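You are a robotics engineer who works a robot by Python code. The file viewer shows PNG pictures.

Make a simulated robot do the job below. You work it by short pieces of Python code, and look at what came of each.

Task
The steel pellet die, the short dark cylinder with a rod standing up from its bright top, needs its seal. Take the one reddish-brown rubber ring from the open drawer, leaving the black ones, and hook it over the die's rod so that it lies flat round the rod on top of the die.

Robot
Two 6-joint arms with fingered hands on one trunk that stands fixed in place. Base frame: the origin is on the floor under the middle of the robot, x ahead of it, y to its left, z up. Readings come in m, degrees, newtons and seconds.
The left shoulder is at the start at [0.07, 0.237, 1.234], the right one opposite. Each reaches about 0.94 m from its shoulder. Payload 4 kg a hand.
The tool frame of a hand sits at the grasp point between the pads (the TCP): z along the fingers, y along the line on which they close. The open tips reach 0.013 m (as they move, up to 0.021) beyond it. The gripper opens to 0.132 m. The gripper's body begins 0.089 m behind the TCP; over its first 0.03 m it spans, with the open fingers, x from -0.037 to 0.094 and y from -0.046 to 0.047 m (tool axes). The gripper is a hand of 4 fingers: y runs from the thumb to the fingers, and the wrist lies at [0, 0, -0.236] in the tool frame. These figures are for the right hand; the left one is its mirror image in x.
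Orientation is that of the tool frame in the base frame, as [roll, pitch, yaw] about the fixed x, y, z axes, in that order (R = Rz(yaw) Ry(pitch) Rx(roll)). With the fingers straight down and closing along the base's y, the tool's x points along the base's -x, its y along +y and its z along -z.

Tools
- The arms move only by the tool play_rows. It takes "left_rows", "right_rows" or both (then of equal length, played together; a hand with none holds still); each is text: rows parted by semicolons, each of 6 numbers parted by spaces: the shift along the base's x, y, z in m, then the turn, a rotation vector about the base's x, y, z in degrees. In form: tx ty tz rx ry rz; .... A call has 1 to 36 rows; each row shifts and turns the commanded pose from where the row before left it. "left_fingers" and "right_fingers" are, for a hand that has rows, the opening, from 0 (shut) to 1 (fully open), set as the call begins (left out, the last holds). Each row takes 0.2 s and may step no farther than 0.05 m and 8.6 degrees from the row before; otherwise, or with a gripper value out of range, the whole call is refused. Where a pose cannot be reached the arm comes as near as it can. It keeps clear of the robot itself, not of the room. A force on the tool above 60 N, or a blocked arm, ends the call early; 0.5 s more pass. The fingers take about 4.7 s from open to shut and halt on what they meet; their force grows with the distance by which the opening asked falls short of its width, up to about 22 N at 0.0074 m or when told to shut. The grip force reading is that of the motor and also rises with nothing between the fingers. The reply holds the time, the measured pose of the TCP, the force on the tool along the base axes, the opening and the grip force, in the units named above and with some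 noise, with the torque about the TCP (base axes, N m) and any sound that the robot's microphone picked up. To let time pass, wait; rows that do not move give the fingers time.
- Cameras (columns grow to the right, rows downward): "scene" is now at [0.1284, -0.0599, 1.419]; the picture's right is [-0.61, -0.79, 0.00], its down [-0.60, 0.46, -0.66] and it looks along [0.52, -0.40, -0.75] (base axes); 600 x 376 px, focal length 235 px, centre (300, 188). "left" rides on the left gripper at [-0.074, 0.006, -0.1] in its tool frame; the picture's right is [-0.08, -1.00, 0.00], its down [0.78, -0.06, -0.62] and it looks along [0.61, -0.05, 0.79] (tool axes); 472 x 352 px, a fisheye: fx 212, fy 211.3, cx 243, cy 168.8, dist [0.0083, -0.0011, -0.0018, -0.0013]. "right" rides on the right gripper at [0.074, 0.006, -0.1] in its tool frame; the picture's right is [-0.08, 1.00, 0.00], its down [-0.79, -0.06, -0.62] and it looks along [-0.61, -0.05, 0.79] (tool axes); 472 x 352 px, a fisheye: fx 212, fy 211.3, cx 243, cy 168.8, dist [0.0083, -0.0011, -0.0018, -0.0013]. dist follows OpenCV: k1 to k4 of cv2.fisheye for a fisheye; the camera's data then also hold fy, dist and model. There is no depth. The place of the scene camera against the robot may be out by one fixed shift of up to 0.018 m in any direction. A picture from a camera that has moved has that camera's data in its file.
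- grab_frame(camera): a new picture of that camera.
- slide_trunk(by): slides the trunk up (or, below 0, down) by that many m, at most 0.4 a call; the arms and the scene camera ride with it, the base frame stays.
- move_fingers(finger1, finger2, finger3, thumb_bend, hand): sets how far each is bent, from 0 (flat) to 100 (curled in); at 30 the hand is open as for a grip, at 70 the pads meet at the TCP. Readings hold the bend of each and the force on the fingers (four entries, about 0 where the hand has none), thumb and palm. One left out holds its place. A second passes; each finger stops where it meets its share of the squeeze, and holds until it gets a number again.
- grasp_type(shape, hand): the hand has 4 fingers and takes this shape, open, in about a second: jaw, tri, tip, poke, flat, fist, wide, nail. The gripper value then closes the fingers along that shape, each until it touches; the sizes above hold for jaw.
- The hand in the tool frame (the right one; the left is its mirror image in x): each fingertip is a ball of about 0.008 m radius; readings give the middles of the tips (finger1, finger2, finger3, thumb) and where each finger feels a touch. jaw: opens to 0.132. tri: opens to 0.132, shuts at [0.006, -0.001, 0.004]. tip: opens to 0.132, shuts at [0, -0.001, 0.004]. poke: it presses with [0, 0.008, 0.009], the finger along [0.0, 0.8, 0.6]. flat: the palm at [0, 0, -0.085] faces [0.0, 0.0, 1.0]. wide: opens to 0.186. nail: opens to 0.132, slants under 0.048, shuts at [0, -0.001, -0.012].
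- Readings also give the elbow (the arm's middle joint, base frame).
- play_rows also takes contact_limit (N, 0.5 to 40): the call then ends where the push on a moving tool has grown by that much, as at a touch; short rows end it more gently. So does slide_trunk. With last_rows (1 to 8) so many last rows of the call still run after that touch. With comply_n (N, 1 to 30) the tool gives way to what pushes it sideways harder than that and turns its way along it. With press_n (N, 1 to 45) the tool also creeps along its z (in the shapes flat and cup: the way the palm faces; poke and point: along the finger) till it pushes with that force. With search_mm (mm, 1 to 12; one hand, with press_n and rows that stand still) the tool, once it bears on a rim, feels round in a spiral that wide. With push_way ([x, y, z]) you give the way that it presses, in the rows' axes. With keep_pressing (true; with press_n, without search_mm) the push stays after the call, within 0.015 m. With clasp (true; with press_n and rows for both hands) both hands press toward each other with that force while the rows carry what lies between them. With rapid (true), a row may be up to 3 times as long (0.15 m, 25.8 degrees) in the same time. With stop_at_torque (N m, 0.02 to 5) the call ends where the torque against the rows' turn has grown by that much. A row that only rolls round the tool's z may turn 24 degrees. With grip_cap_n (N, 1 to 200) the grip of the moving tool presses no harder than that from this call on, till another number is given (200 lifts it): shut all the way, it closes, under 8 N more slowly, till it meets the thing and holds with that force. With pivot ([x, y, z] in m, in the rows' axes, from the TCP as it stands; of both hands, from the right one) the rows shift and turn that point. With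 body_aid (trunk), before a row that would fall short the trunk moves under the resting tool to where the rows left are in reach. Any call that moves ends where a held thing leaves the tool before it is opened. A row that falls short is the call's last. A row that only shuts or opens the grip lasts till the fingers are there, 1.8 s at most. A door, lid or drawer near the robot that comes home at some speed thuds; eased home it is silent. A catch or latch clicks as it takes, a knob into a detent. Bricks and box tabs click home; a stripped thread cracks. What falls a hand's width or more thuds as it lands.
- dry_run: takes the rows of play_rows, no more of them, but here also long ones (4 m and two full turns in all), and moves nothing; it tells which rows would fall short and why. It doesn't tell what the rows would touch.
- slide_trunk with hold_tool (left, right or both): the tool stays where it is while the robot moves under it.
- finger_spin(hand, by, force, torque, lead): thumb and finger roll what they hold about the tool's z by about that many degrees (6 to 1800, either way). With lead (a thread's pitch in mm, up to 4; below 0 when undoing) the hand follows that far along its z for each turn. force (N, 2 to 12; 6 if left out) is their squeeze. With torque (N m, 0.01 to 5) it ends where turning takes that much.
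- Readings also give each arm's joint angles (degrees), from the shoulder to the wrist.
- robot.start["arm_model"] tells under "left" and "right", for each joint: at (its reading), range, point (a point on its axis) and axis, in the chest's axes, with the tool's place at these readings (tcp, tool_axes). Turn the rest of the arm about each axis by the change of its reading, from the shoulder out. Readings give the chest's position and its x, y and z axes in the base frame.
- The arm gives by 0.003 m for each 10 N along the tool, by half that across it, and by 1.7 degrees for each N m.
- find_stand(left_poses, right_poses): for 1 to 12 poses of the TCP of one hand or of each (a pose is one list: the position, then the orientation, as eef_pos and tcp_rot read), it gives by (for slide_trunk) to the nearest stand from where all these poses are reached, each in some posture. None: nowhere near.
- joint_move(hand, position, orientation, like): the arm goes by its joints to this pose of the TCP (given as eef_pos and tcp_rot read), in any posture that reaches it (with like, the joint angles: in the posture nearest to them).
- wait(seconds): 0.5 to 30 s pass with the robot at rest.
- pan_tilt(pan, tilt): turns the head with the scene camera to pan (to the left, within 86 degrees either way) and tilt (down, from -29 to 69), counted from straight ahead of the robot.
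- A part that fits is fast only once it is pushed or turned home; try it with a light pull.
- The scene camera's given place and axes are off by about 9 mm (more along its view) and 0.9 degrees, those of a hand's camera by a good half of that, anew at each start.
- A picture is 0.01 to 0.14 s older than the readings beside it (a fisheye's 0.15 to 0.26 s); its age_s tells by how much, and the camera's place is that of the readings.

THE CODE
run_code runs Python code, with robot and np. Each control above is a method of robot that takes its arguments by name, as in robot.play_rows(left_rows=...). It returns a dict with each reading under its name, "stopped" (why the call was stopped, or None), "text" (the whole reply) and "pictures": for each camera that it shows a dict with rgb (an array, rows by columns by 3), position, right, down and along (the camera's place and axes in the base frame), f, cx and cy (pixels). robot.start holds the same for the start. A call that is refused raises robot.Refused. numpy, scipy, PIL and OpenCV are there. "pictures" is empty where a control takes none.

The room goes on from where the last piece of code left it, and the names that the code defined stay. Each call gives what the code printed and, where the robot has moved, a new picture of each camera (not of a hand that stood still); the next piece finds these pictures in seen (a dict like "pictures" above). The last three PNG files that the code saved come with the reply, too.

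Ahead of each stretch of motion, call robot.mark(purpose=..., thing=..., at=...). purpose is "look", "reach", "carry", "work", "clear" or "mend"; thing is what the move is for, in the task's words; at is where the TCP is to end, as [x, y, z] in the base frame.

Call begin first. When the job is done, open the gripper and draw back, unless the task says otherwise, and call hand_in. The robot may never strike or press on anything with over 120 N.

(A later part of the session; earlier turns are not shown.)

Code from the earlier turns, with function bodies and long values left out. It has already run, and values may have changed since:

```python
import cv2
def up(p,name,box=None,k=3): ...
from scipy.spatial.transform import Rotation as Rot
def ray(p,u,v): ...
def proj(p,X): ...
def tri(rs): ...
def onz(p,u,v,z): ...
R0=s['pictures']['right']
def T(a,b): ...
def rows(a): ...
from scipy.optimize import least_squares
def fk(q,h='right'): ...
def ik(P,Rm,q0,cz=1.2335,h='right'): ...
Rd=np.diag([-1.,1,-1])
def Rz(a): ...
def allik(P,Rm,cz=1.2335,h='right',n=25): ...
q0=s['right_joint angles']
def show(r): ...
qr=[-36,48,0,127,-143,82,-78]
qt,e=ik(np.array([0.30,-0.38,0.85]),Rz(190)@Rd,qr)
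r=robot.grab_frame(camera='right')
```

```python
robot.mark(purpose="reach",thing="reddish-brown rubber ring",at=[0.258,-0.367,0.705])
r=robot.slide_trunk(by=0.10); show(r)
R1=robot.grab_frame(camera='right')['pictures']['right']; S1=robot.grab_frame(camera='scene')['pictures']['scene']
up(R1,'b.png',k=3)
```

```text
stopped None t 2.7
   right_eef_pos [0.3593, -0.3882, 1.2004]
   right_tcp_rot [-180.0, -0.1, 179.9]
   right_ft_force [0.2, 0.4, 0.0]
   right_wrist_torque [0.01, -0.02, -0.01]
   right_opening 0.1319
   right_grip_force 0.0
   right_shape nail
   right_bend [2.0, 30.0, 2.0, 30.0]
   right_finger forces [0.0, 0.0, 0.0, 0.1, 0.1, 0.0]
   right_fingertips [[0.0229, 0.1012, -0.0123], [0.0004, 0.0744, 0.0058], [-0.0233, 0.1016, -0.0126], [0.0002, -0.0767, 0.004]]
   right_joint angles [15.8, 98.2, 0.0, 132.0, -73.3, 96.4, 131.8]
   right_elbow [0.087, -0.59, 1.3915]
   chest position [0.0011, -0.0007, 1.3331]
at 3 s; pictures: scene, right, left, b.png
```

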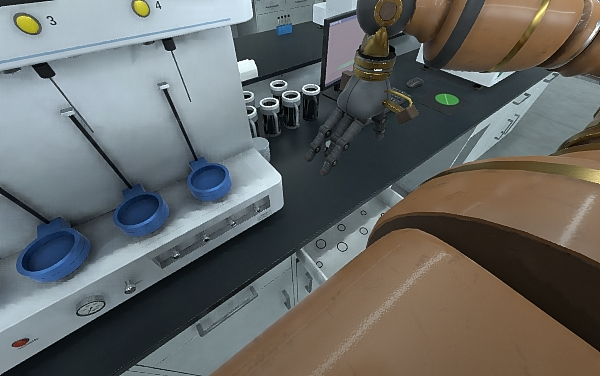

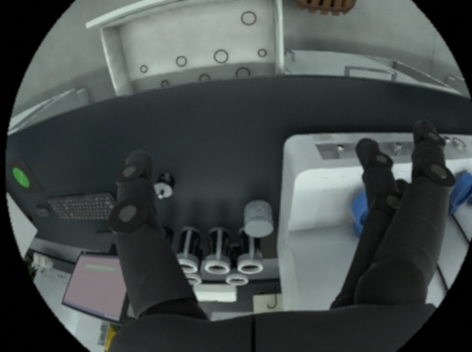

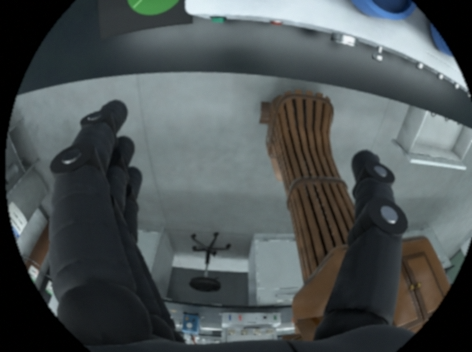

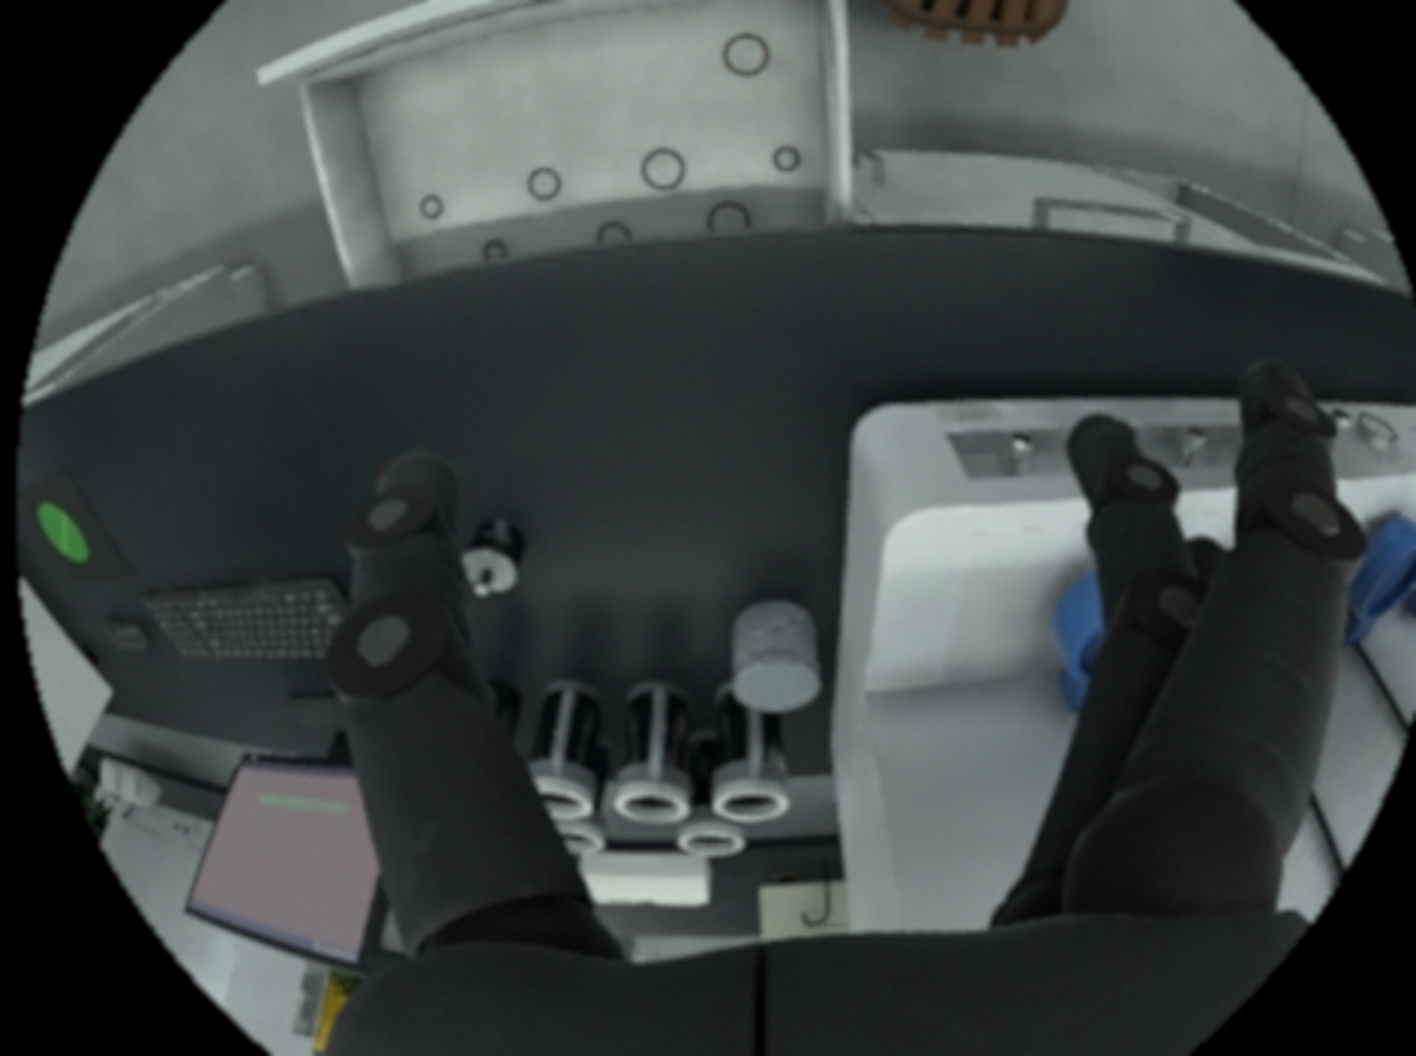

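```python
def T2(a,b,A=R0,B=R1,k=3): return tri([ray(A,a[0]/k-.5,a[1]/k-.5),ray(B,b[0]/k-.5,b[1]/k-.5)])
print('ring far',T2((389,231),(431,207)),T2((515,203),(544,183)))
print('stack top',T2((782,772),(777,686)))
print('mouse',T2((100,675),(127,633)))
print('pad corner',T2((103,622),(135,574)))
print('kbd',T2((112,642),(145,597)))
for z in (0.88,0.9,0.92): print(z,onz(R1,490/3-.5,568/3-.5,z),onz(R1,518/3-.5,570/3-.5,z),onz(R0,163.2,219.5,z))
up(R1,'a.png',(140,160,190,210),16)
up(S1,'c.png',(300,110,370,180),12)
q1=r['right_joint angles']; cz=1.3331
qt,e=ik(np.array([0.285,-0.38,0.86]),Rz(190)@Rd,qr,cz); print(qt,e)
for a in np.linspace(0,1,11):
    q=np.array(q1)*(1-a)+qt*a; p,R,pts=fk(q); p=p+[0,0,cz]
    print(p,R[:,2],'tips',p+R@[0,0.1,0],'cam',p+R@[0.094,0,-0.09])
print(Rot.from_matrix(Rz(190)@Rd).as_euler('xyz',degrees=True))
```

```text
ring far (array([ 0.3568, -0.6874,  0.6883]), [np.float64(8.069063344417613e-05), np.float64(8.069063344418164e-05)]) (array([ 0.3551, -0.5617,  0.6993]), [np.float64(0.00022611605842527168), np.float64(0.0002261160584251971)])
stack top (array([ 0.7989, -0.3773,  0.929 ]), [np.float64(0.0006961190335464541), np.float64(0.0006961190335465339)])
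mouse (array([ 0.8008, -1.4183,  0.8714]), [np.float64(0.0008204676470383126), np.float64(0.0008204676470384086)])
pad corner (array([ 0.6807, -1.267 ,  0.8609]), [np.float64(0.0009915624916604618), np.float64(0.0009915624916607396)])
kbd (array([ 0.7203, -1.2791,  0.8646]), [np.float64(0.0020572942234092966), np.float64(0.0020572942234092758)])
0.88 [ 0.6667 -0.642   0.88  ] [ 0.6708 -0.6137  0.88  ] [ 0.6866 -0.6221  0.88  ]
0.9 [ 0.6486 -0.6296  0.9   ] [ 0.6524 -0.6027  0.9   ] [ 0.6617 -0.6073  0.9   ]
0.92 [ 0.6305 -0.6172  0.92  ] [ 0.6341 -0.5917  0.92  ] [ 0.6367 -0.5925  0.92  ]
[ -34.5499   62.9184    0.      130.3865 -131.6703   79.1168  -64.0229] 1.351631624489979e-08
[ 0.3578 -0.3881  1.2015] [-0.0014  0.0003 -1.    ] tips [ 0.3579 -0.2881  1.2015] cam [ 0.264  -0.3881  1.2916]
[ 0.3688 -0.3887  1.1667] [ 0.0012  0.0055 -1.    ] tips [ 0.3352 -0.2946  1.1672] cam [ 0.2802 -0.4208  1.2564]
[ 0.3758 -0.3887  1.1309] [ 0.0037  0.0112 -0.9999] tips [ 0.3127 -0.3111  1.1315] cam [ 0.3026 -0.449   1.2199]
[ 0.3789 -0.388   1.0944] [ 0.006   0.0168 -0.9998] tips [ 0.2936 -0.3357  1.0948] cam [ 0.3292 -0.4697  1.1828]
[ 0.3777 -0.387   1.0578] [ 0.0079  0.0216 -0.9997] tips [ 0.2801 -0.3656  1.0575] cam [ 0.3569 -0.4807  1.1456]
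[ 0.3724 -0.3857  1.0215] [ 0.0093  0.025  -0.9996] tips [ 0.2731 -0.3972  1.0203] cam [ 0.3824 -0.4813  1.1092]
[ 0.363  -0.3843  0.9859] [ 0.01    0.0262 -0.9996] tips [ 0.2727 -0.4273  0.9839] cam [ 0.4025 -0.4715  1.0741]
[ 0.3494 -0.383   0.9515] [ 0.0097  0.0247 -0.9996] tips [ 0.2777 -0.4526  0.9491] cam [ 0.414  -0.4526  1.0405]
[ 0.3317 -0.3817  0.9188] [ 0.0081  0.0201 -0.9998] tips [ 0.2861 -0.4707  0.9167] cam [ 0.4146 -0.4264  1.0086]
[ 0.3102 -0.3807  0.8882] [ 0.005   0.012  -0.9999] tips [ 0.2953 -0.4796  0.8869] cam [ 0.4027 -0.3958  0.9785]
[ 0.285 -0.38   0.86 ] [-0. -0. -1.] tips [ 0.3024 -0.4785  0.86  ] cam [ 0.3776 -0.3637  0.95  ]
[180.   0.  10.]
at 3 s; pictures: a.png, c.png
```

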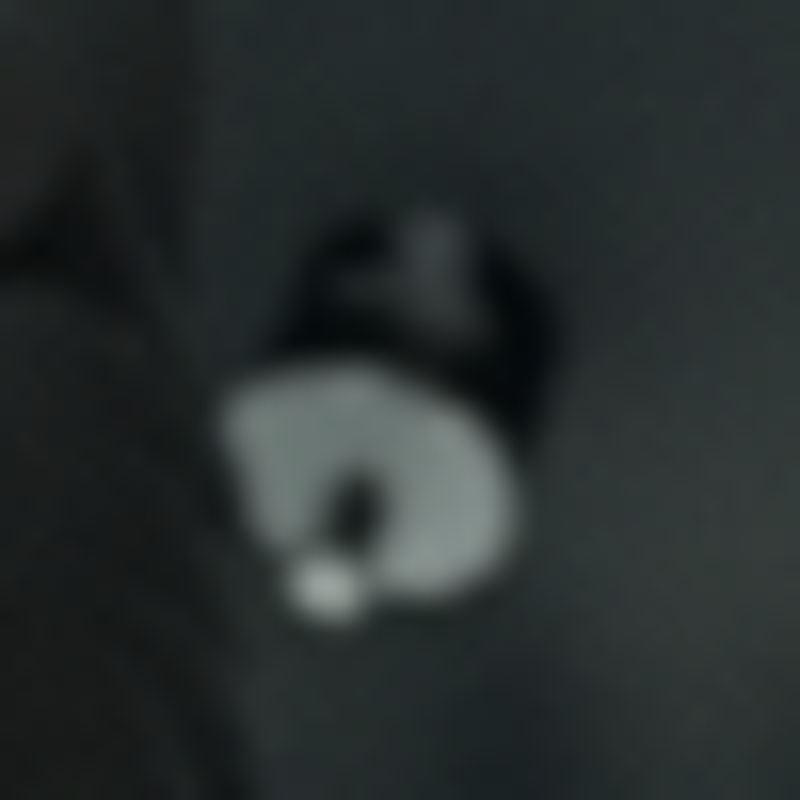

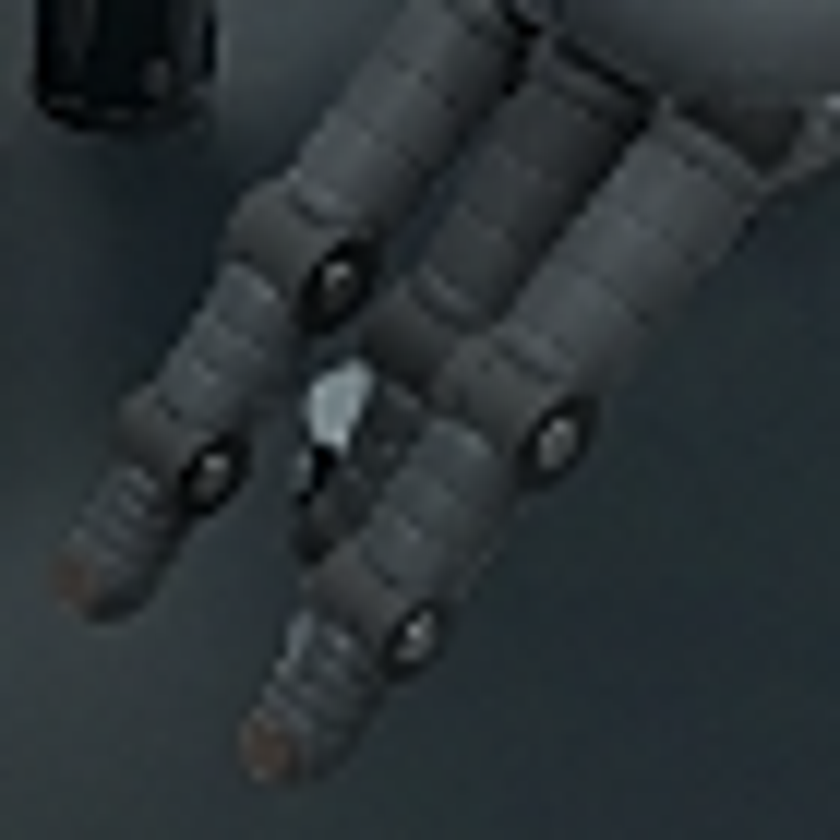

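```python
P=[0.285,-0.378,0.865]
qt,e=ik(np.array(P),Rz(190)@Rd,qr,cz); print(qt,e)
robot.mark(purpose="reach",thing="reddish-brown rubber ring",at=[0.258,-0.367,0.705])
r=robot.joint_move(hand="right",position=P,orientation=[180,0,10],like=[float(x) for x in qt]); show(r)
R2=robot.grab_frame(camera='right')['pictures']['right']; S2=robot.grab_frame(camera='scene')['pictures']['scene']
up(R2,'b.png',k=3); up(S2,'a.png',(250,90,450,310),5)
```

```text
[ -34.6325   64.0686    0.      131.1726 -131.0593   79.0061  -62.9069] 1.0465030400451717e-12
stopped None t 8.3
   right_eef_pos [0.2847, -0.3774, 0.8657]
   right_tcp_rot [-179.9, 0.3, 10.0]
   right_ft_force [0.9, -0.4, -0.3]
   right_wrist_torque [0.05, 0.03, 0.02]
   right_opening 0.1319
   right_grip_force 0.0
   right_shape nail
   right_bend [2.0, 30.0, 2.0, 30.0]
   right_finger forces [0.0, 0.0, 0.0, 0.0, 0.1, 0.1]
   right_fingertips [[0.0229, 0.1012, -0.0123], [0.0004, 0.0744, 0.0058], [-0.0233, 0.1016, -0.0126], [0.0002, -0.0767, 0.004]]
   right_joint angles [-34.3, 63.6, 0.0, 131.0, -131.1, 79.6, -63.3]
   right_elbow [0.0109, -0.5563, 1.1856]
   chest position [0.0007, -0.0005, 1.3343]
at 8 s; pictures: scene, right, b.png, a.png
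```

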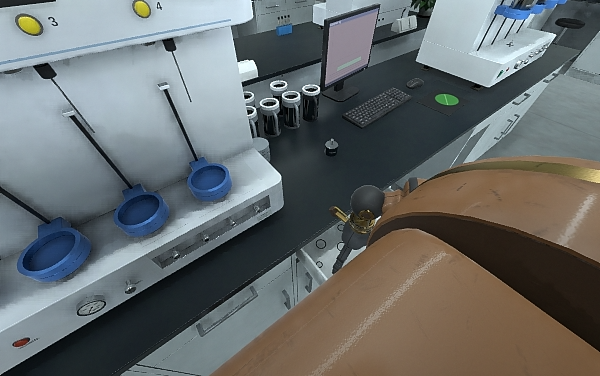

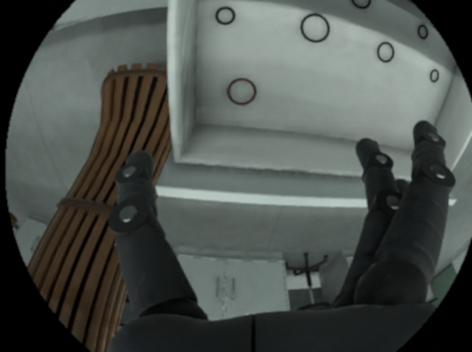

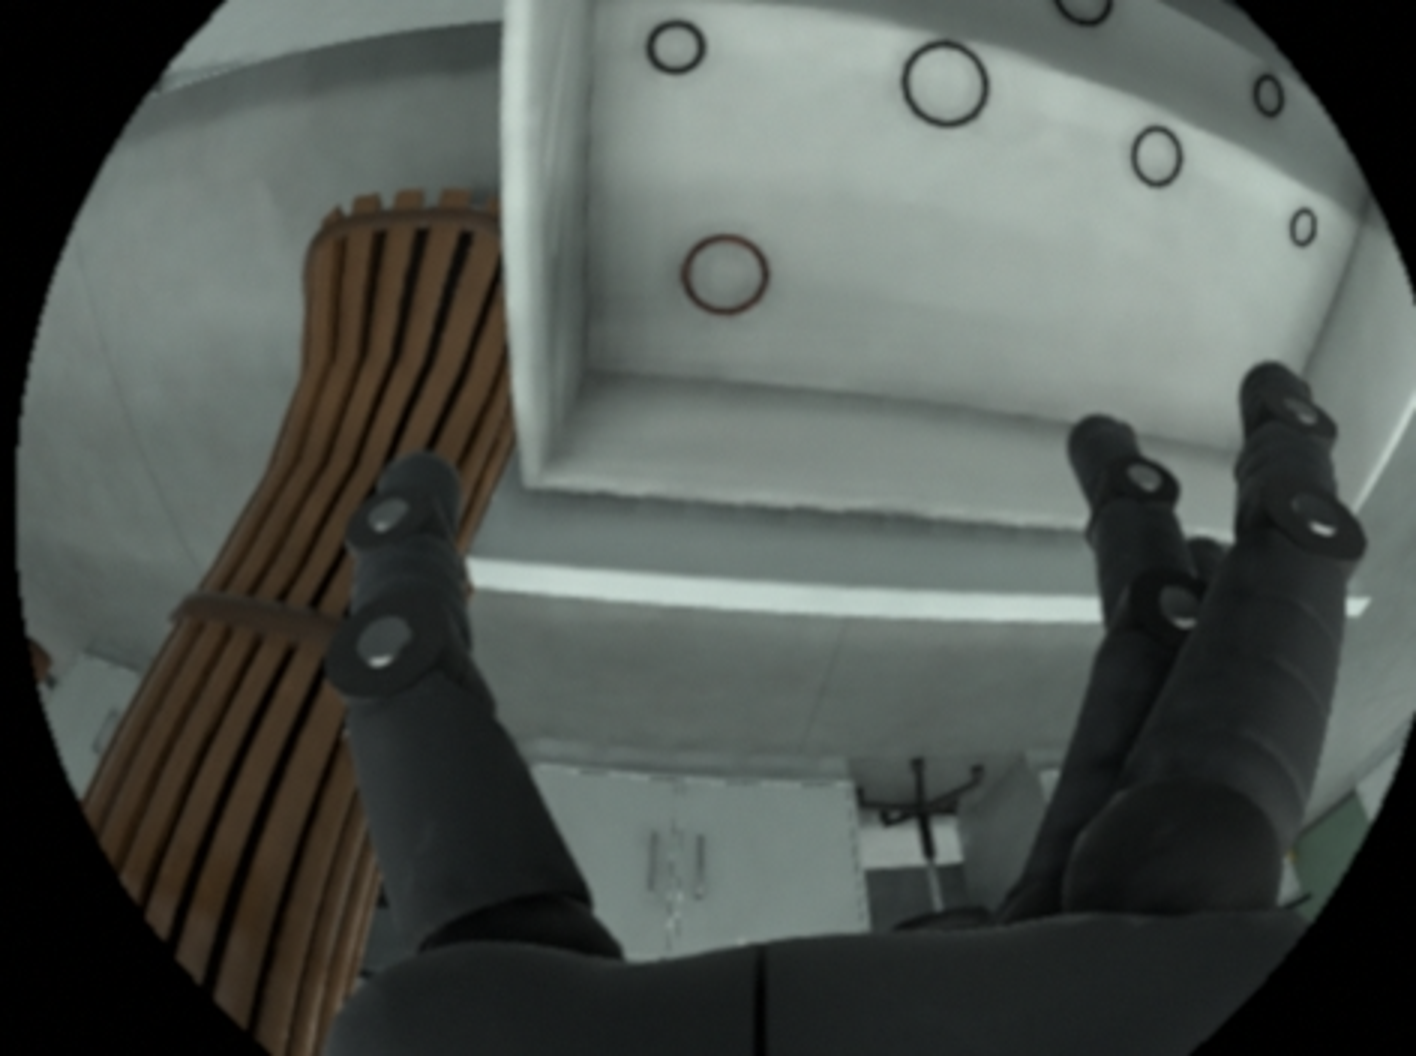

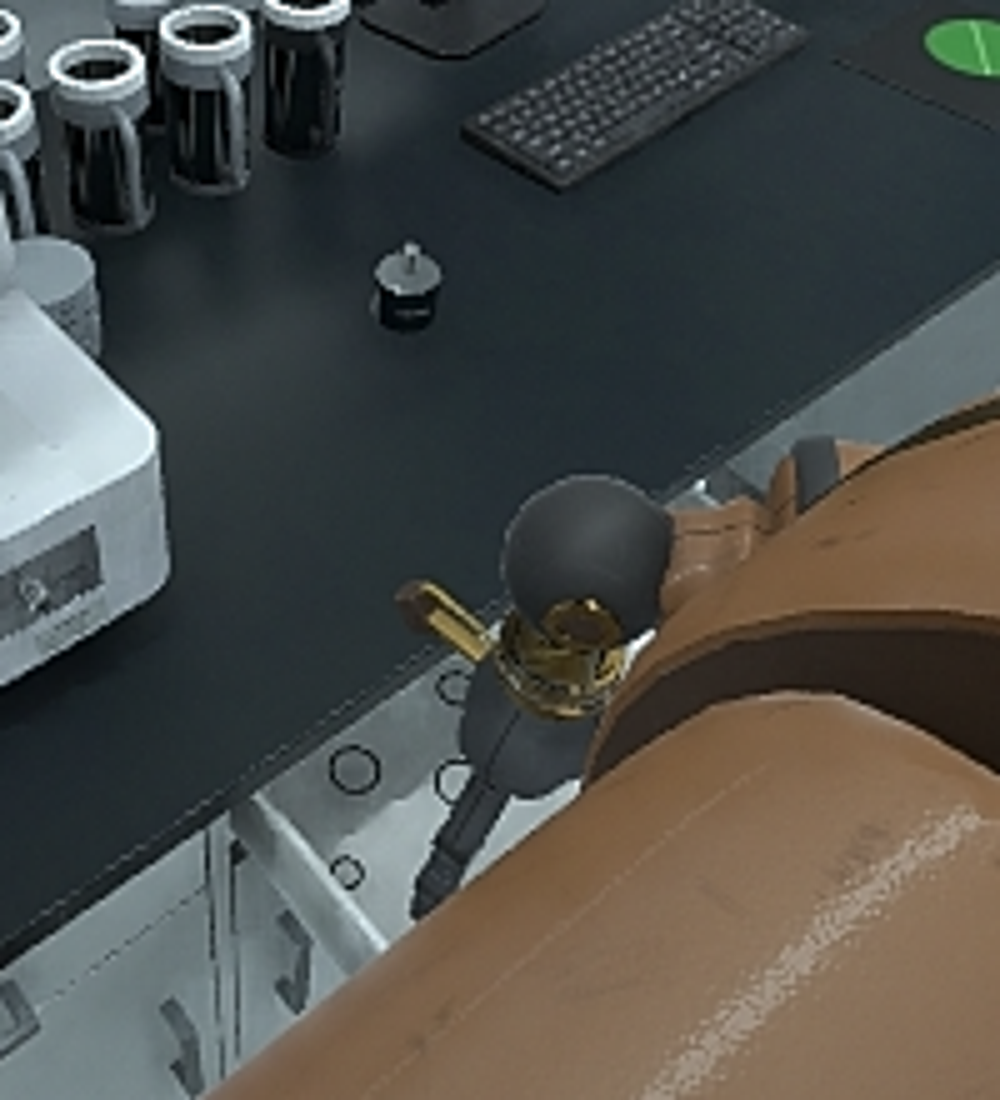

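```python
from scipy.ndimage import map_coordinates, gaussian_filter
def ringpts(p,u,v,r0,n=48):
    g=p['rgb'].astype(float).mean(2)
    for it in range(3):
        pts=[]
        for a in np.linspace(0,2*np.pi,n,endpoint=False):
            rr=np.arange(r0*0.45,r0*1.6,0.1); val=map_coordinates(g,[v+rr*np.sin(a),u+rr*np.cos(a)],order=3,mode='nearest')
            i=val.argmin(); pts.append([u+rr[i]*np.cos(a),v+rr[i]*np.sin(a)])
        pts=np.array(pts); (u,v),ax,an=cv2.fitEllipse(pts.astype(np.float32))
    return pts
obs={'brown':[(R0,751,50,25),(R1,746,54,21),(R2,725,274,40)],
'a':[(R0,798,173,14),(R1,786,158,11),(R2,676,46,26)],
'b':[(R0,653,186,23),(R1,663,168,20),(R2,945,84,41)],
'c':[(R0,515,203,17),(R1,544,183,15),(R2,1157,156,26)],
'd':[(R0,389,231,11),(R1,431,207,10),(R2,1303,227,14)],
'e':[(R0,460,282,11),(R2,1268,95,17)]}
OB={k:[(p,ringpts(p,u/3-.33,v/3-.33,rr/3)) for p,u,v,rr in o] for k,o in obs.items()}
def corr(p,c):
    M=np.array([p['right'],p['down'],p['along']]).T
    M2=M@Rot.from_rotvec(c[3:6]).as_matrix(); q=dict(p); q['position']=np.array(p['position'])+M@c[:3]
    q['right'],q['down'],q['along']=M2.T; return q
def BA(OB):
    keys=list(OB); pics=[]
    for k in keys:
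        for p,_ in OB[k]:
            if not any(p is q for q in pics): pics.append(p)
    def loc(p,pts):
        M=np.array([p['right'],p['down'],p['along']]); return np.array([M@ray(p,*x)[1] for x in pts])
    L={k:[([i for i,q in enumerate(pics) if q is p][0],loc(p,pts)) for p,pts in OB[k]] for k in keys}
    x0=np.r_[np.zeros(6),0.70,np.concatenate([np.r_[onz(OB[k][0][0],*OB[k][0][1].mean(0),0.7)[:2],0.015] for k in keys]),np.zeros(6*len(pics))]
    nk=7+3*len(keys)
    def f(x):
        res=[x[:3]/0.003,x[3:6]/np.radians(0.35)]
        cp=[]
        for i,p in enumerate(pics):
            e=x[nk+6*i:nk+6*i+6]; res+= [e[:3]/0.0003,e[3:]/np.radians(0.06)]; cp.append(corr(p,x[:6]+e))
        for j,k in enumerate(keys):
            c=x[7+3*j:10+3*j]
            for i,l in L[k]:
                q=cp[i]; d=l@np.array([q['right'],q['down'],q['along']]); t=(x[6]-q['position'][2])/d[:,2]
                X=q['position']+d*t[:,None]; res.append((np.linalg.norm(X[:,:2]-c[:2],axis=1)-c[2])/(t/212*0.6))
        return np.concatenate(res)
    o=least_squares(f,x0,x_scale=0.01); sd=np.sqrt(np.diag(np.linalg.inv(o.jac.T@o.jac)))
    print('cost',o.cost,'cam',o.x[:3],np.degrees(o.x[3:6]),'sd',sd[:3],np.degrees(sd[3:6]),'z',o.x[6],sd[6])
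    for j,k in enumerate(keys): print(k,o.x[7+3*j:10+3*j],sd[7+3*j:10+3*j])
    return o.x
X=BA(OB); C=X[:6]
c0,c1,c2=[corr(p,C) for p in (R0,R1,R2)]
def px(u,v): return u/3-.33,v/3-.33
zf=X[6]-0.0015
for q in [(590,370),(800,388),(1050,420),(590,100),(1320,335)]: print('floor',onz(c2,*px(*q),zf))
print('front corner outer',tri([ray(c2,*px(1360,615)),ray(c0,*px(183,82)),ray(c1,*px(259,70))]))
print('front corner inner',tri([ray(c2,*px(1371,598)),ray(c0,*px(187,100)),ray(c1,*px(262,85))]))
for z in (0.77,0.79,0.81,0.83):
    print(z,'front',[onz(c2,*px(*q),z)[:2] for q in [(600,568),(900,590),(600,595),(900,615),(600,492),(900,513)]])
    print(z,'side',[onz(c2,*px(*q),z)[:2] for q in [(503,200),(526,200),(524,480),(540,480)]],[onz(c0,*px(*q),z)[:2] for q in [(862,100),(878,100)]])
print('die',tri([ray(c1,162.7,189.5),ray(S2,250+408/5-.5,90+272/5-.5)]))
up(R2,'b.png',(215,65,270,120),14)
```

```text
cost 166.50893391333832 cam [-0.0053  0.0031  0.0025] [-0.283  -0.0999 -0.0083] sd [0.0007 0.0021 0.0025] [0.1719 0.2269 0.2801] z 0.6721396713318373 0.0033011649449286224
brown [ 0.2629 -0.372   0.0187] [0.0006 0.0006 0.0001]
a [ 0.3681 -0.3415  0.0107] [0.0006 0.0005 0.0001]
b [ 0.3694 -0.4591  0.019 ] [0.0008 0.0007 0.0001]
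c [ 0.3664 -0.5776  0.0146] [0.0013 0.0009 0.0001]
d [ 0.3659 -0.7032  0.0104] [0.0021 0.0013 0.0001]
e [ 0.4285 -0.6444  0.0104] [0.0018 0.0013 0.0001]
floor [ 0.2064 -0.3073  0.6706]
floor [ 0.2053 -0.4166  0.6706]
floor [ 0.2047 -0.5659  0.6706]
floor [ 0.3428 -0.3059  0.6706]
floor [ 0.3055 -0.763   0.6706]
front corner outer (array([ 0.1802, -0.7764,  0.806 ]), [np.float64(0.001450329981949395), np.float64(0.0018255893978745452), np.float64(0.001203424710610946)])
front corner inner (array([ 0.1948, -0.7766,  0.805 ]), [np.float64(0.0005228387448076089), np.float64(0.0011720345905025162), np.float64(0.0009329921235132287)])
0.77 front [array([ 0.1629, -0.328 ]), array([ 0.1613, -0.461 ]), array([ 0.1458, -0.3272]), array([ 0.1446, -0.4659]), array([ 0.2043, -0.3296]), array([ 0.205 , -0.4488])]
0.77 side [array([ 0.3157, -0.2994]), array([ 0.3156, -0.3069]), array([ 0.2074, -0.2992]), array([ 0.208 , -0.3058])] [array([ 0.3034, -0.3066]), array([ 0.3032, -0.2961])]
0.79 front [array([ 0.1827, -0.3319]), array([ 0.1813, -0.4512]), array([ 0.1674, -0.3312]), array([ 0.1663, -0.4556]), array([ 0.2198, -0.3333]), array([ 0.2205, -0.4402])]
0.79 side [array([ 0.3198, -0.3062]), array([ 0.3197, -0.313 ]), array([ 0.2227, -0.3061]), array([ 0.2232, -0.312 ])] [array([ 0.3027, -0.3104]), array([ 0.3025, -0.3004])]
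0.81 front [array([ 0.2025, -0.3358]), array([ 0.2013, -0.4414]), array([ 0.189 , -0.3352]), array([ 0.1881, -0.4453]), array([ 0.2354, -0.3371]), array([ 0.236 , -0.4317])]
0.81 side [array([ 0.3239, -0.3131]), array([ 0.3238, -0.3191]), array([ 0.2379, -0.3129]), array([ 0.2384, -0.3182])] [array([ 0.302 , -0.3142]), array([ 0.3019, -0.3047])]
0.83 front [array([ 0.2224, -0.3398]), array([ 0.2213, -0.4316]), array([ 0.2106, -0.3392]), array([ 0.2098, -0.4349]), array([ 0.251 , -0.3408]), array([ 0.2515, -0.4231])]
0.83 side [array([ 0.3279, -0.32  ]), array([ 0.3279, -0.3252]), array([ 0.2532, -0.3198]), array([ 0.2536, -0.3244])] [array([ 0.3013, -0.318 ]), array([ 0.3012, -0.309 ])]
die (array([ 0.6738, -0.6471,  0.8919]), [np.float64(0.00594617525284578), np.float64(0.0059461752528455775)])
at 8 s; pictures: b.png
```

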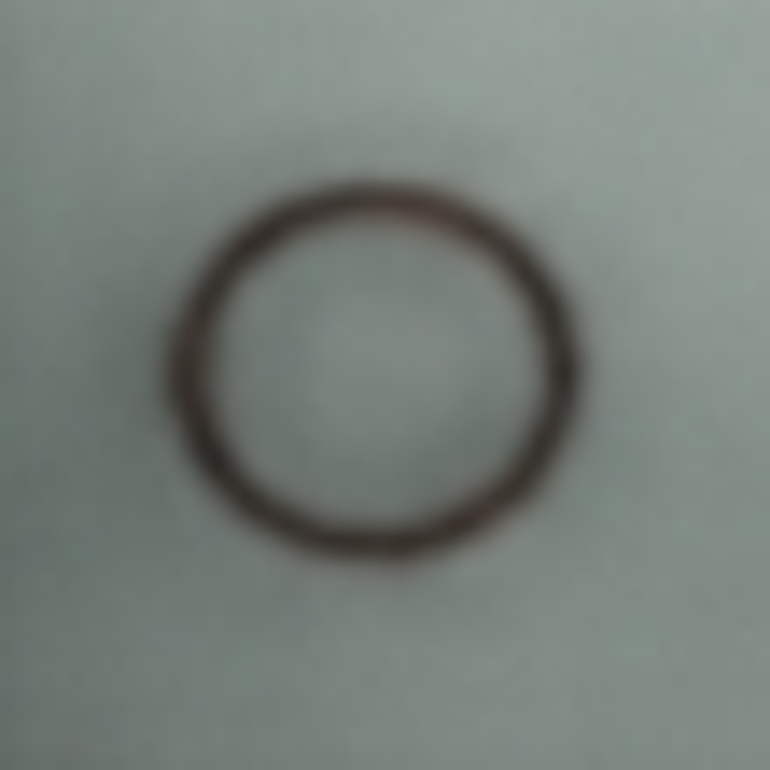

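```python
def ease(n):
    t=np.linspace(0,1,n+1); return np.diff(3*t**2-2*t**3)
cmdP=np.array([0.285,-0.378,0.865]); cmdR=Rz(190)@Rd
def plan(P,Rm=None,n=10):
    Rm=cmdR if Rm is None else Rm
    d=np.array(P)-cmdP; rv=np.degrees(Rot.from_matrix(Rm@cmdR.T).as_rotvec())
    return [np.r_[d*w,rv*w] for w in ease(n)]
def go(P,Rm=None,n=10,**kw):
    global cmdP,cmdR
    r=robot.play_rows(right_rows=rows(plan(P,Rm,n)),**kw)
    cmdP=np.array(P,float) if r['stopped'] is None else np.array(r['right_eef_pos'])
    if Rm is not None: cmdR=Rm
    show(r); return r
def grab(c='right',n=1):
    ps=[robot.grab_frame(camera=c)['pictures'][c] for _ in range(n)]
    p=dict(ps[-1]); p['rgb']=np.mean([q['rgb'] for q in ps],0).round().astype(np.uint8); return p
T_=[0.263,-0.373,0.735]
print(robot.dry_run(right_rows=rows(plan(T_,n=20)))['text'])
```

```text
every row is in reach
right fingertips at the last pose, as now bent (base frame): [[0.304, -0.469, 0.747], [0.276, -0.446, 0.73], [0.258, -0.477, 0.747], [0.25, -0.298, 0.731]]
at 8 s; pictures: scene
```

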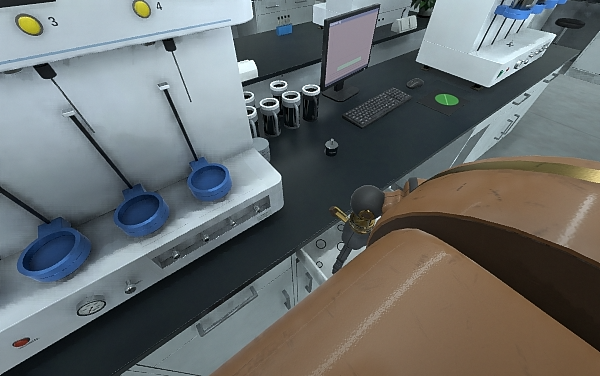

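```python
robot.mark(purpose="reach",thing="reddish-brown rubber ring",at=[0.263,-0.373,0.675])
r=go(T_,n=20,right_fingers=0.047/0.132)
R3=grab(n=4); r3=r; up(R3,'b.png',k=3)
```

```text
stopped None t 14.4
   right_eef_pos [0.2635, -0.3735, 0.7341]
   right_tcp_rot [-179.9, 0.3, 9.9]
   right_ft_force [0.6, -0.5, -1.1]
   right_wrist_torque [-0.01, 0.01, -0.04]
   right_opening 0.0482
   right_grip_force 0.1
   right_shape nail
   right_bend [1.0, 60.0, 1.0, 42.0]
   right_finger forces [0.1, 0.0, 0.0, 0.0, 0.0, 0.0]
   right_fingertips [[0.0229, 0.1012, -0.0123], [0.0004, 0.0308, -0.011], [-0.0227, 0.1025, -0.011], [-0.0008, -0.0328, -0.0111]]
   right_joint angles [-31.8, 33.5, 0.0, 114.0, -151.4, 79.1, -86.8]
   right_elbow [-0.0622, -0.432, 1.0623]
   chest position [0.0006, -0.0005, 1.3343]
at 15 s; pictures: scene, right, b.png
```

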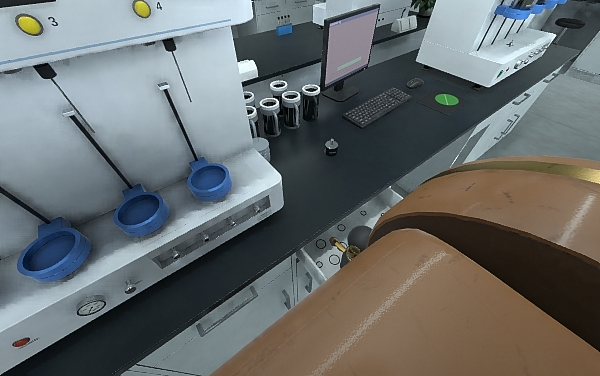

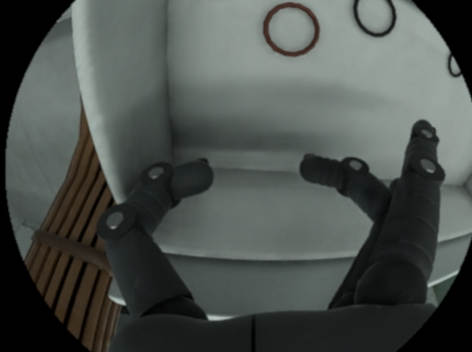

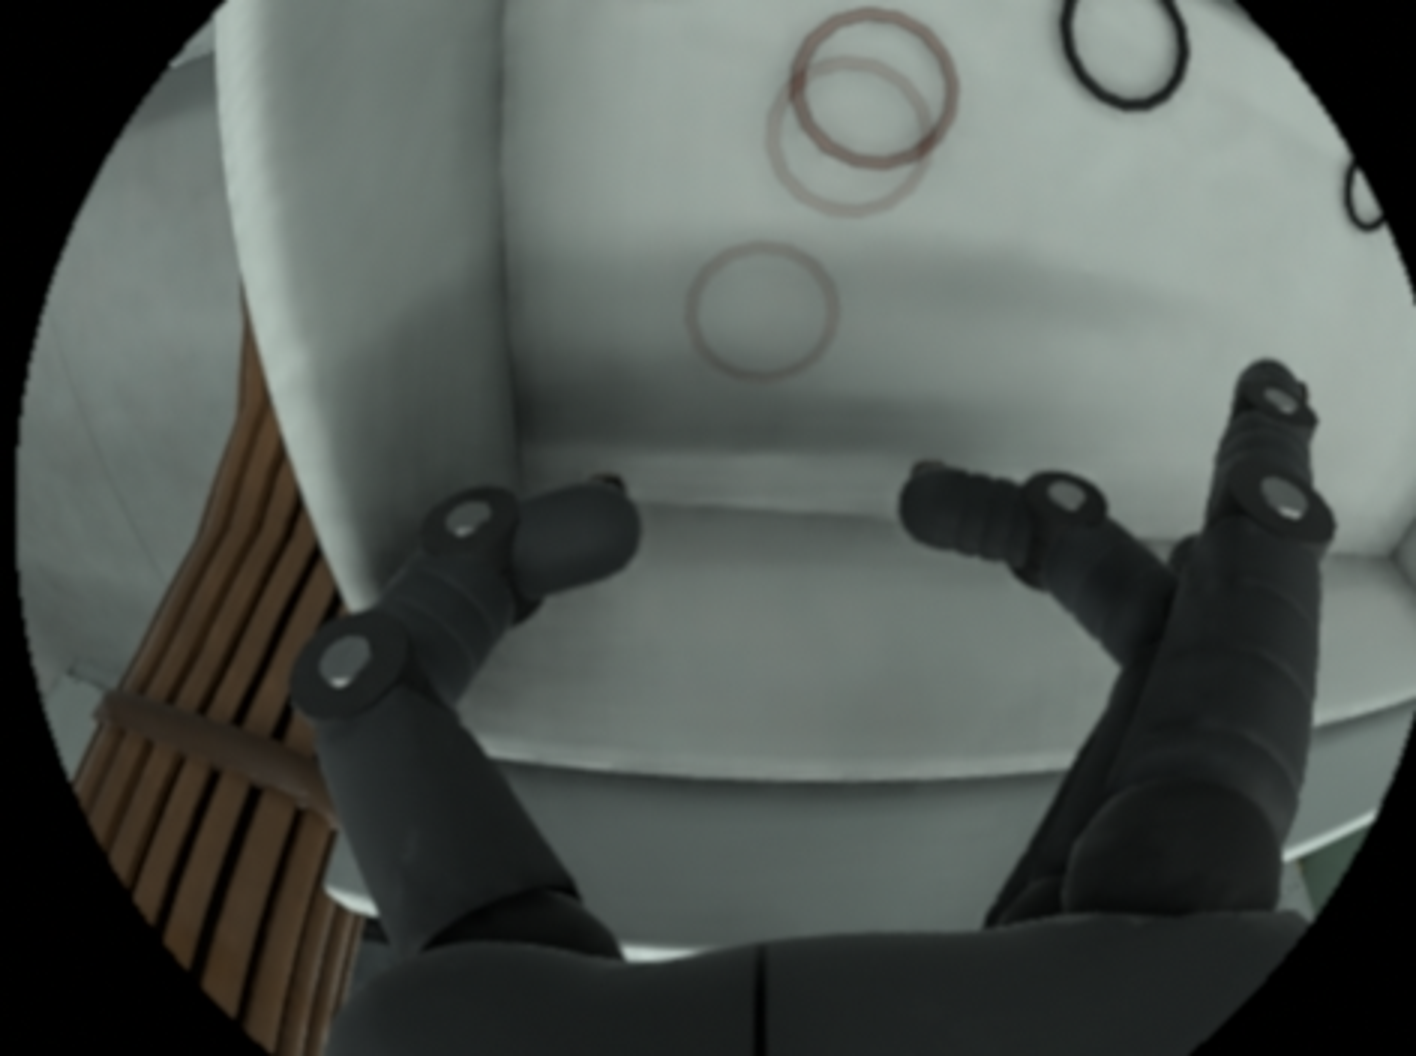

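```python
import time
for i in range(4):
    p=grab(); pts=ringpts(p,291,29,25); print(cv2.fitEllipse(pts.astype(np.float32)))
R3=grab(n=3); up(R3,'b.png',k=3)
OB2=dict(OB)
pb=ringpts(R3,375,11,21); pb=pb[pb[:,1]>3]
OB2['b']=OB['b']+[(R3,pb)]
OB2['brown2']=[(R3,ringpts(R3,291,29,25))]
X=BA(OB2); C=X[:6]; c3=corr(R3,C)
print('old brown',onz(c3,*px(762,311),X[6]), np.linalg.norm(onz(c3,*px(690,311),X[6])-onz(c3,*px(834,311),X[6])))
Rt=Rot.from_euler('xyz',r3['right_tcp_rot'],degrees=True).as_matrix()
for t in r3['right_fingertips']: print(proj(c3,np.array(r3['right_eef_pos'])+Rt@t)*3+1,proj(R3,np.array(r3['right_eef_pos'])+Rt@t)*3+1)
im=(np.clip(R3['rgb'][130:220,140:380].astype(float)/130,0,1)**0.7*255).astype(np.uint8); up(im,'a.png',k=6)
```

```text
((289.8686828613281, 29.025169372558594), (48.142555236816406, 52.42829895019531), 110.06709289550781)
((289.8616638183594, 29.07944679260254), (47.896636962890625, 52.49819564819336), 108.13420867919922)
((289.84014892578125, 29.136457443237305), (47.99937438964844, 52.4683723449707), 107.61351776123047)
((289.8690490722656, 29.184629440307617), (47.81829833984375, 52.453330993652344), 106.5268325805664)
cost 182.79603381833132 cam [-0.0057  0.0027  0.0021] [-0.3633 -0.0178 -0.0511] sd [0.0006 0.002  0.0024] [0.147  0.219  0.2783] z 0.6731132547157651 0.0031530034456146
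brown [ 0.2632 -0.3722  0.0186] [0.0005 0.0006 0.0001]
a [ 0.3681 -0.3416  0.0106] [0.0006 0.0005 0.0001]
b [ 0.3695 -0.4589  0.0189] [0.0008 0.0006 0.0001]
c [ 0.3667 -0.5772  0.0146] [0.0013 0.0008 0.0001]
d [ 0.3664 -0.7027  0.0104] [0.002  0.0011 0.0001]
e [ 0.4288 -0.6437  0.0104] [0.0017 0.0011 0.0001]
brown2 [ 0.3362 -0.3944  0.0188] [0.0006 0.0005 0.0001]
old brown [ 0.2738 -0.3754  0.6731] 0.038427758546082956
[1262.4158  392.4336] [1238.0074  407.5801]
[929.5183 498.3025] [896.3989 516.6281]
[1194.0229  558.365 ] [1171.1373  572.7701]
[583.5563 524.5598] [556.9318 542.183 ]
at 15 s; pictures: b.png, a.png
```

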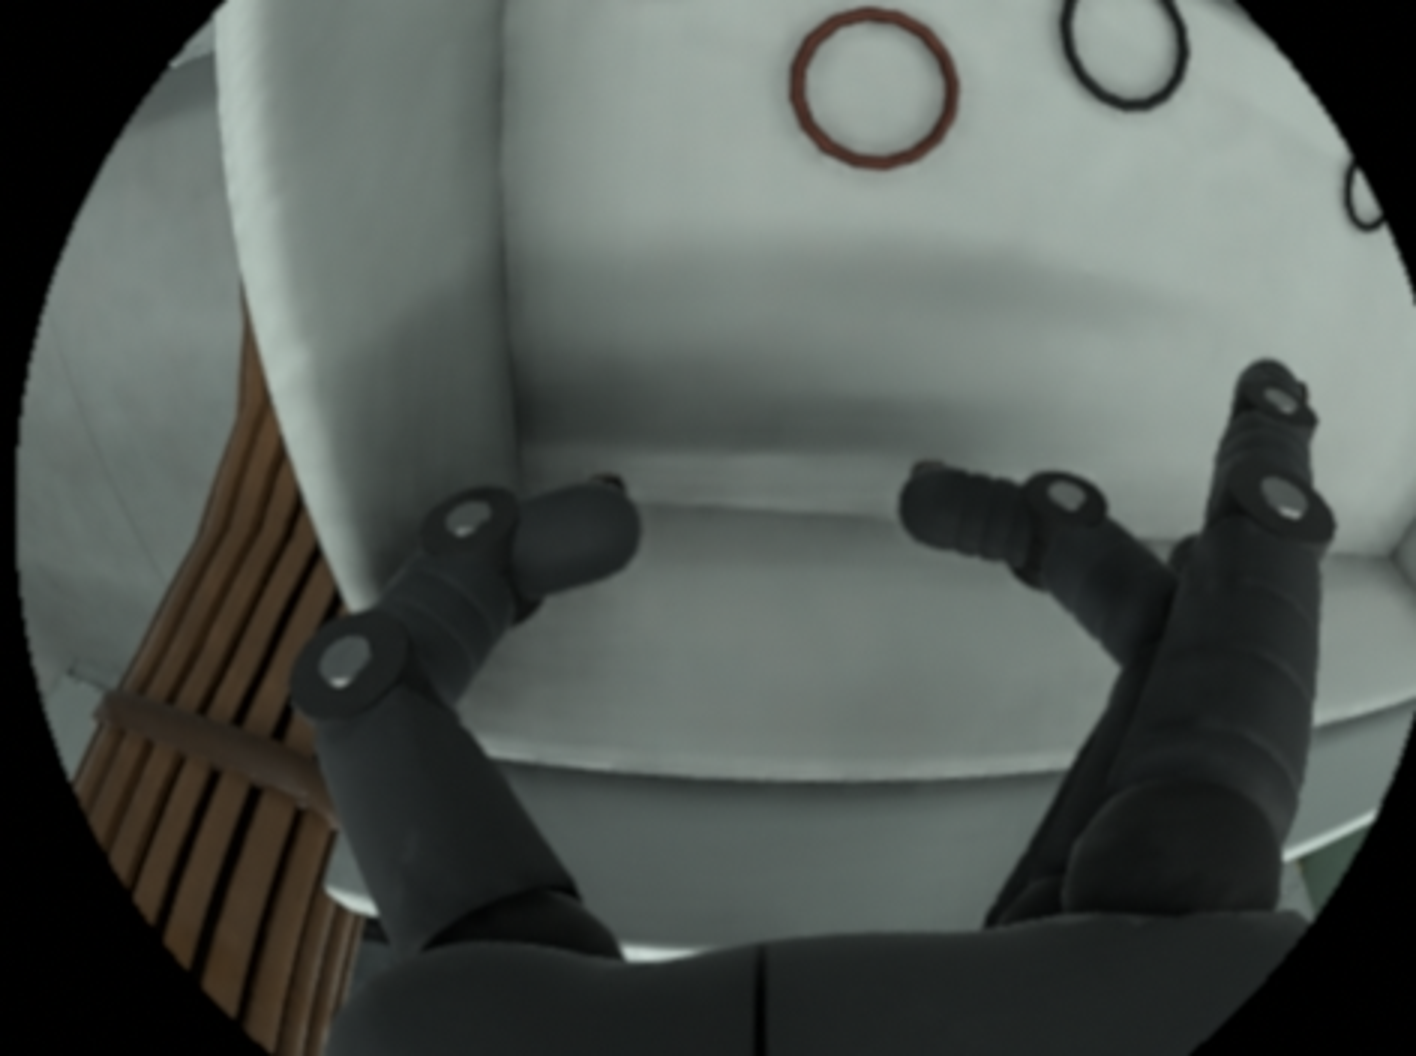

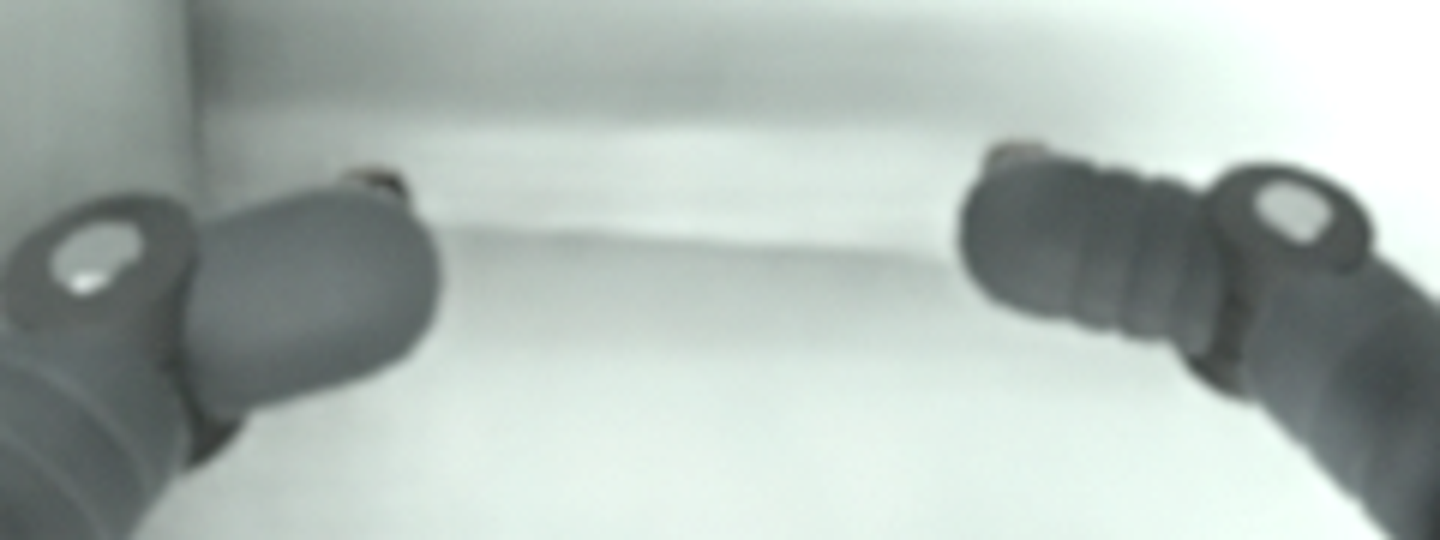

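```python
S3=grab('scene',n=6)
def gam(p,g=0.6): return (255*(p['rgb']/255.)**g).astype(np.uint8)
up(gam(S3),'a.png',(280,70,480,290),6)
up(gam(S3),'c.png',(311,127,351,167),20)
up(gam(R1),'b.png',(0,130,200,260),7)
```

```text
at 15 s; pictures: a.png, c.png, b.png
```

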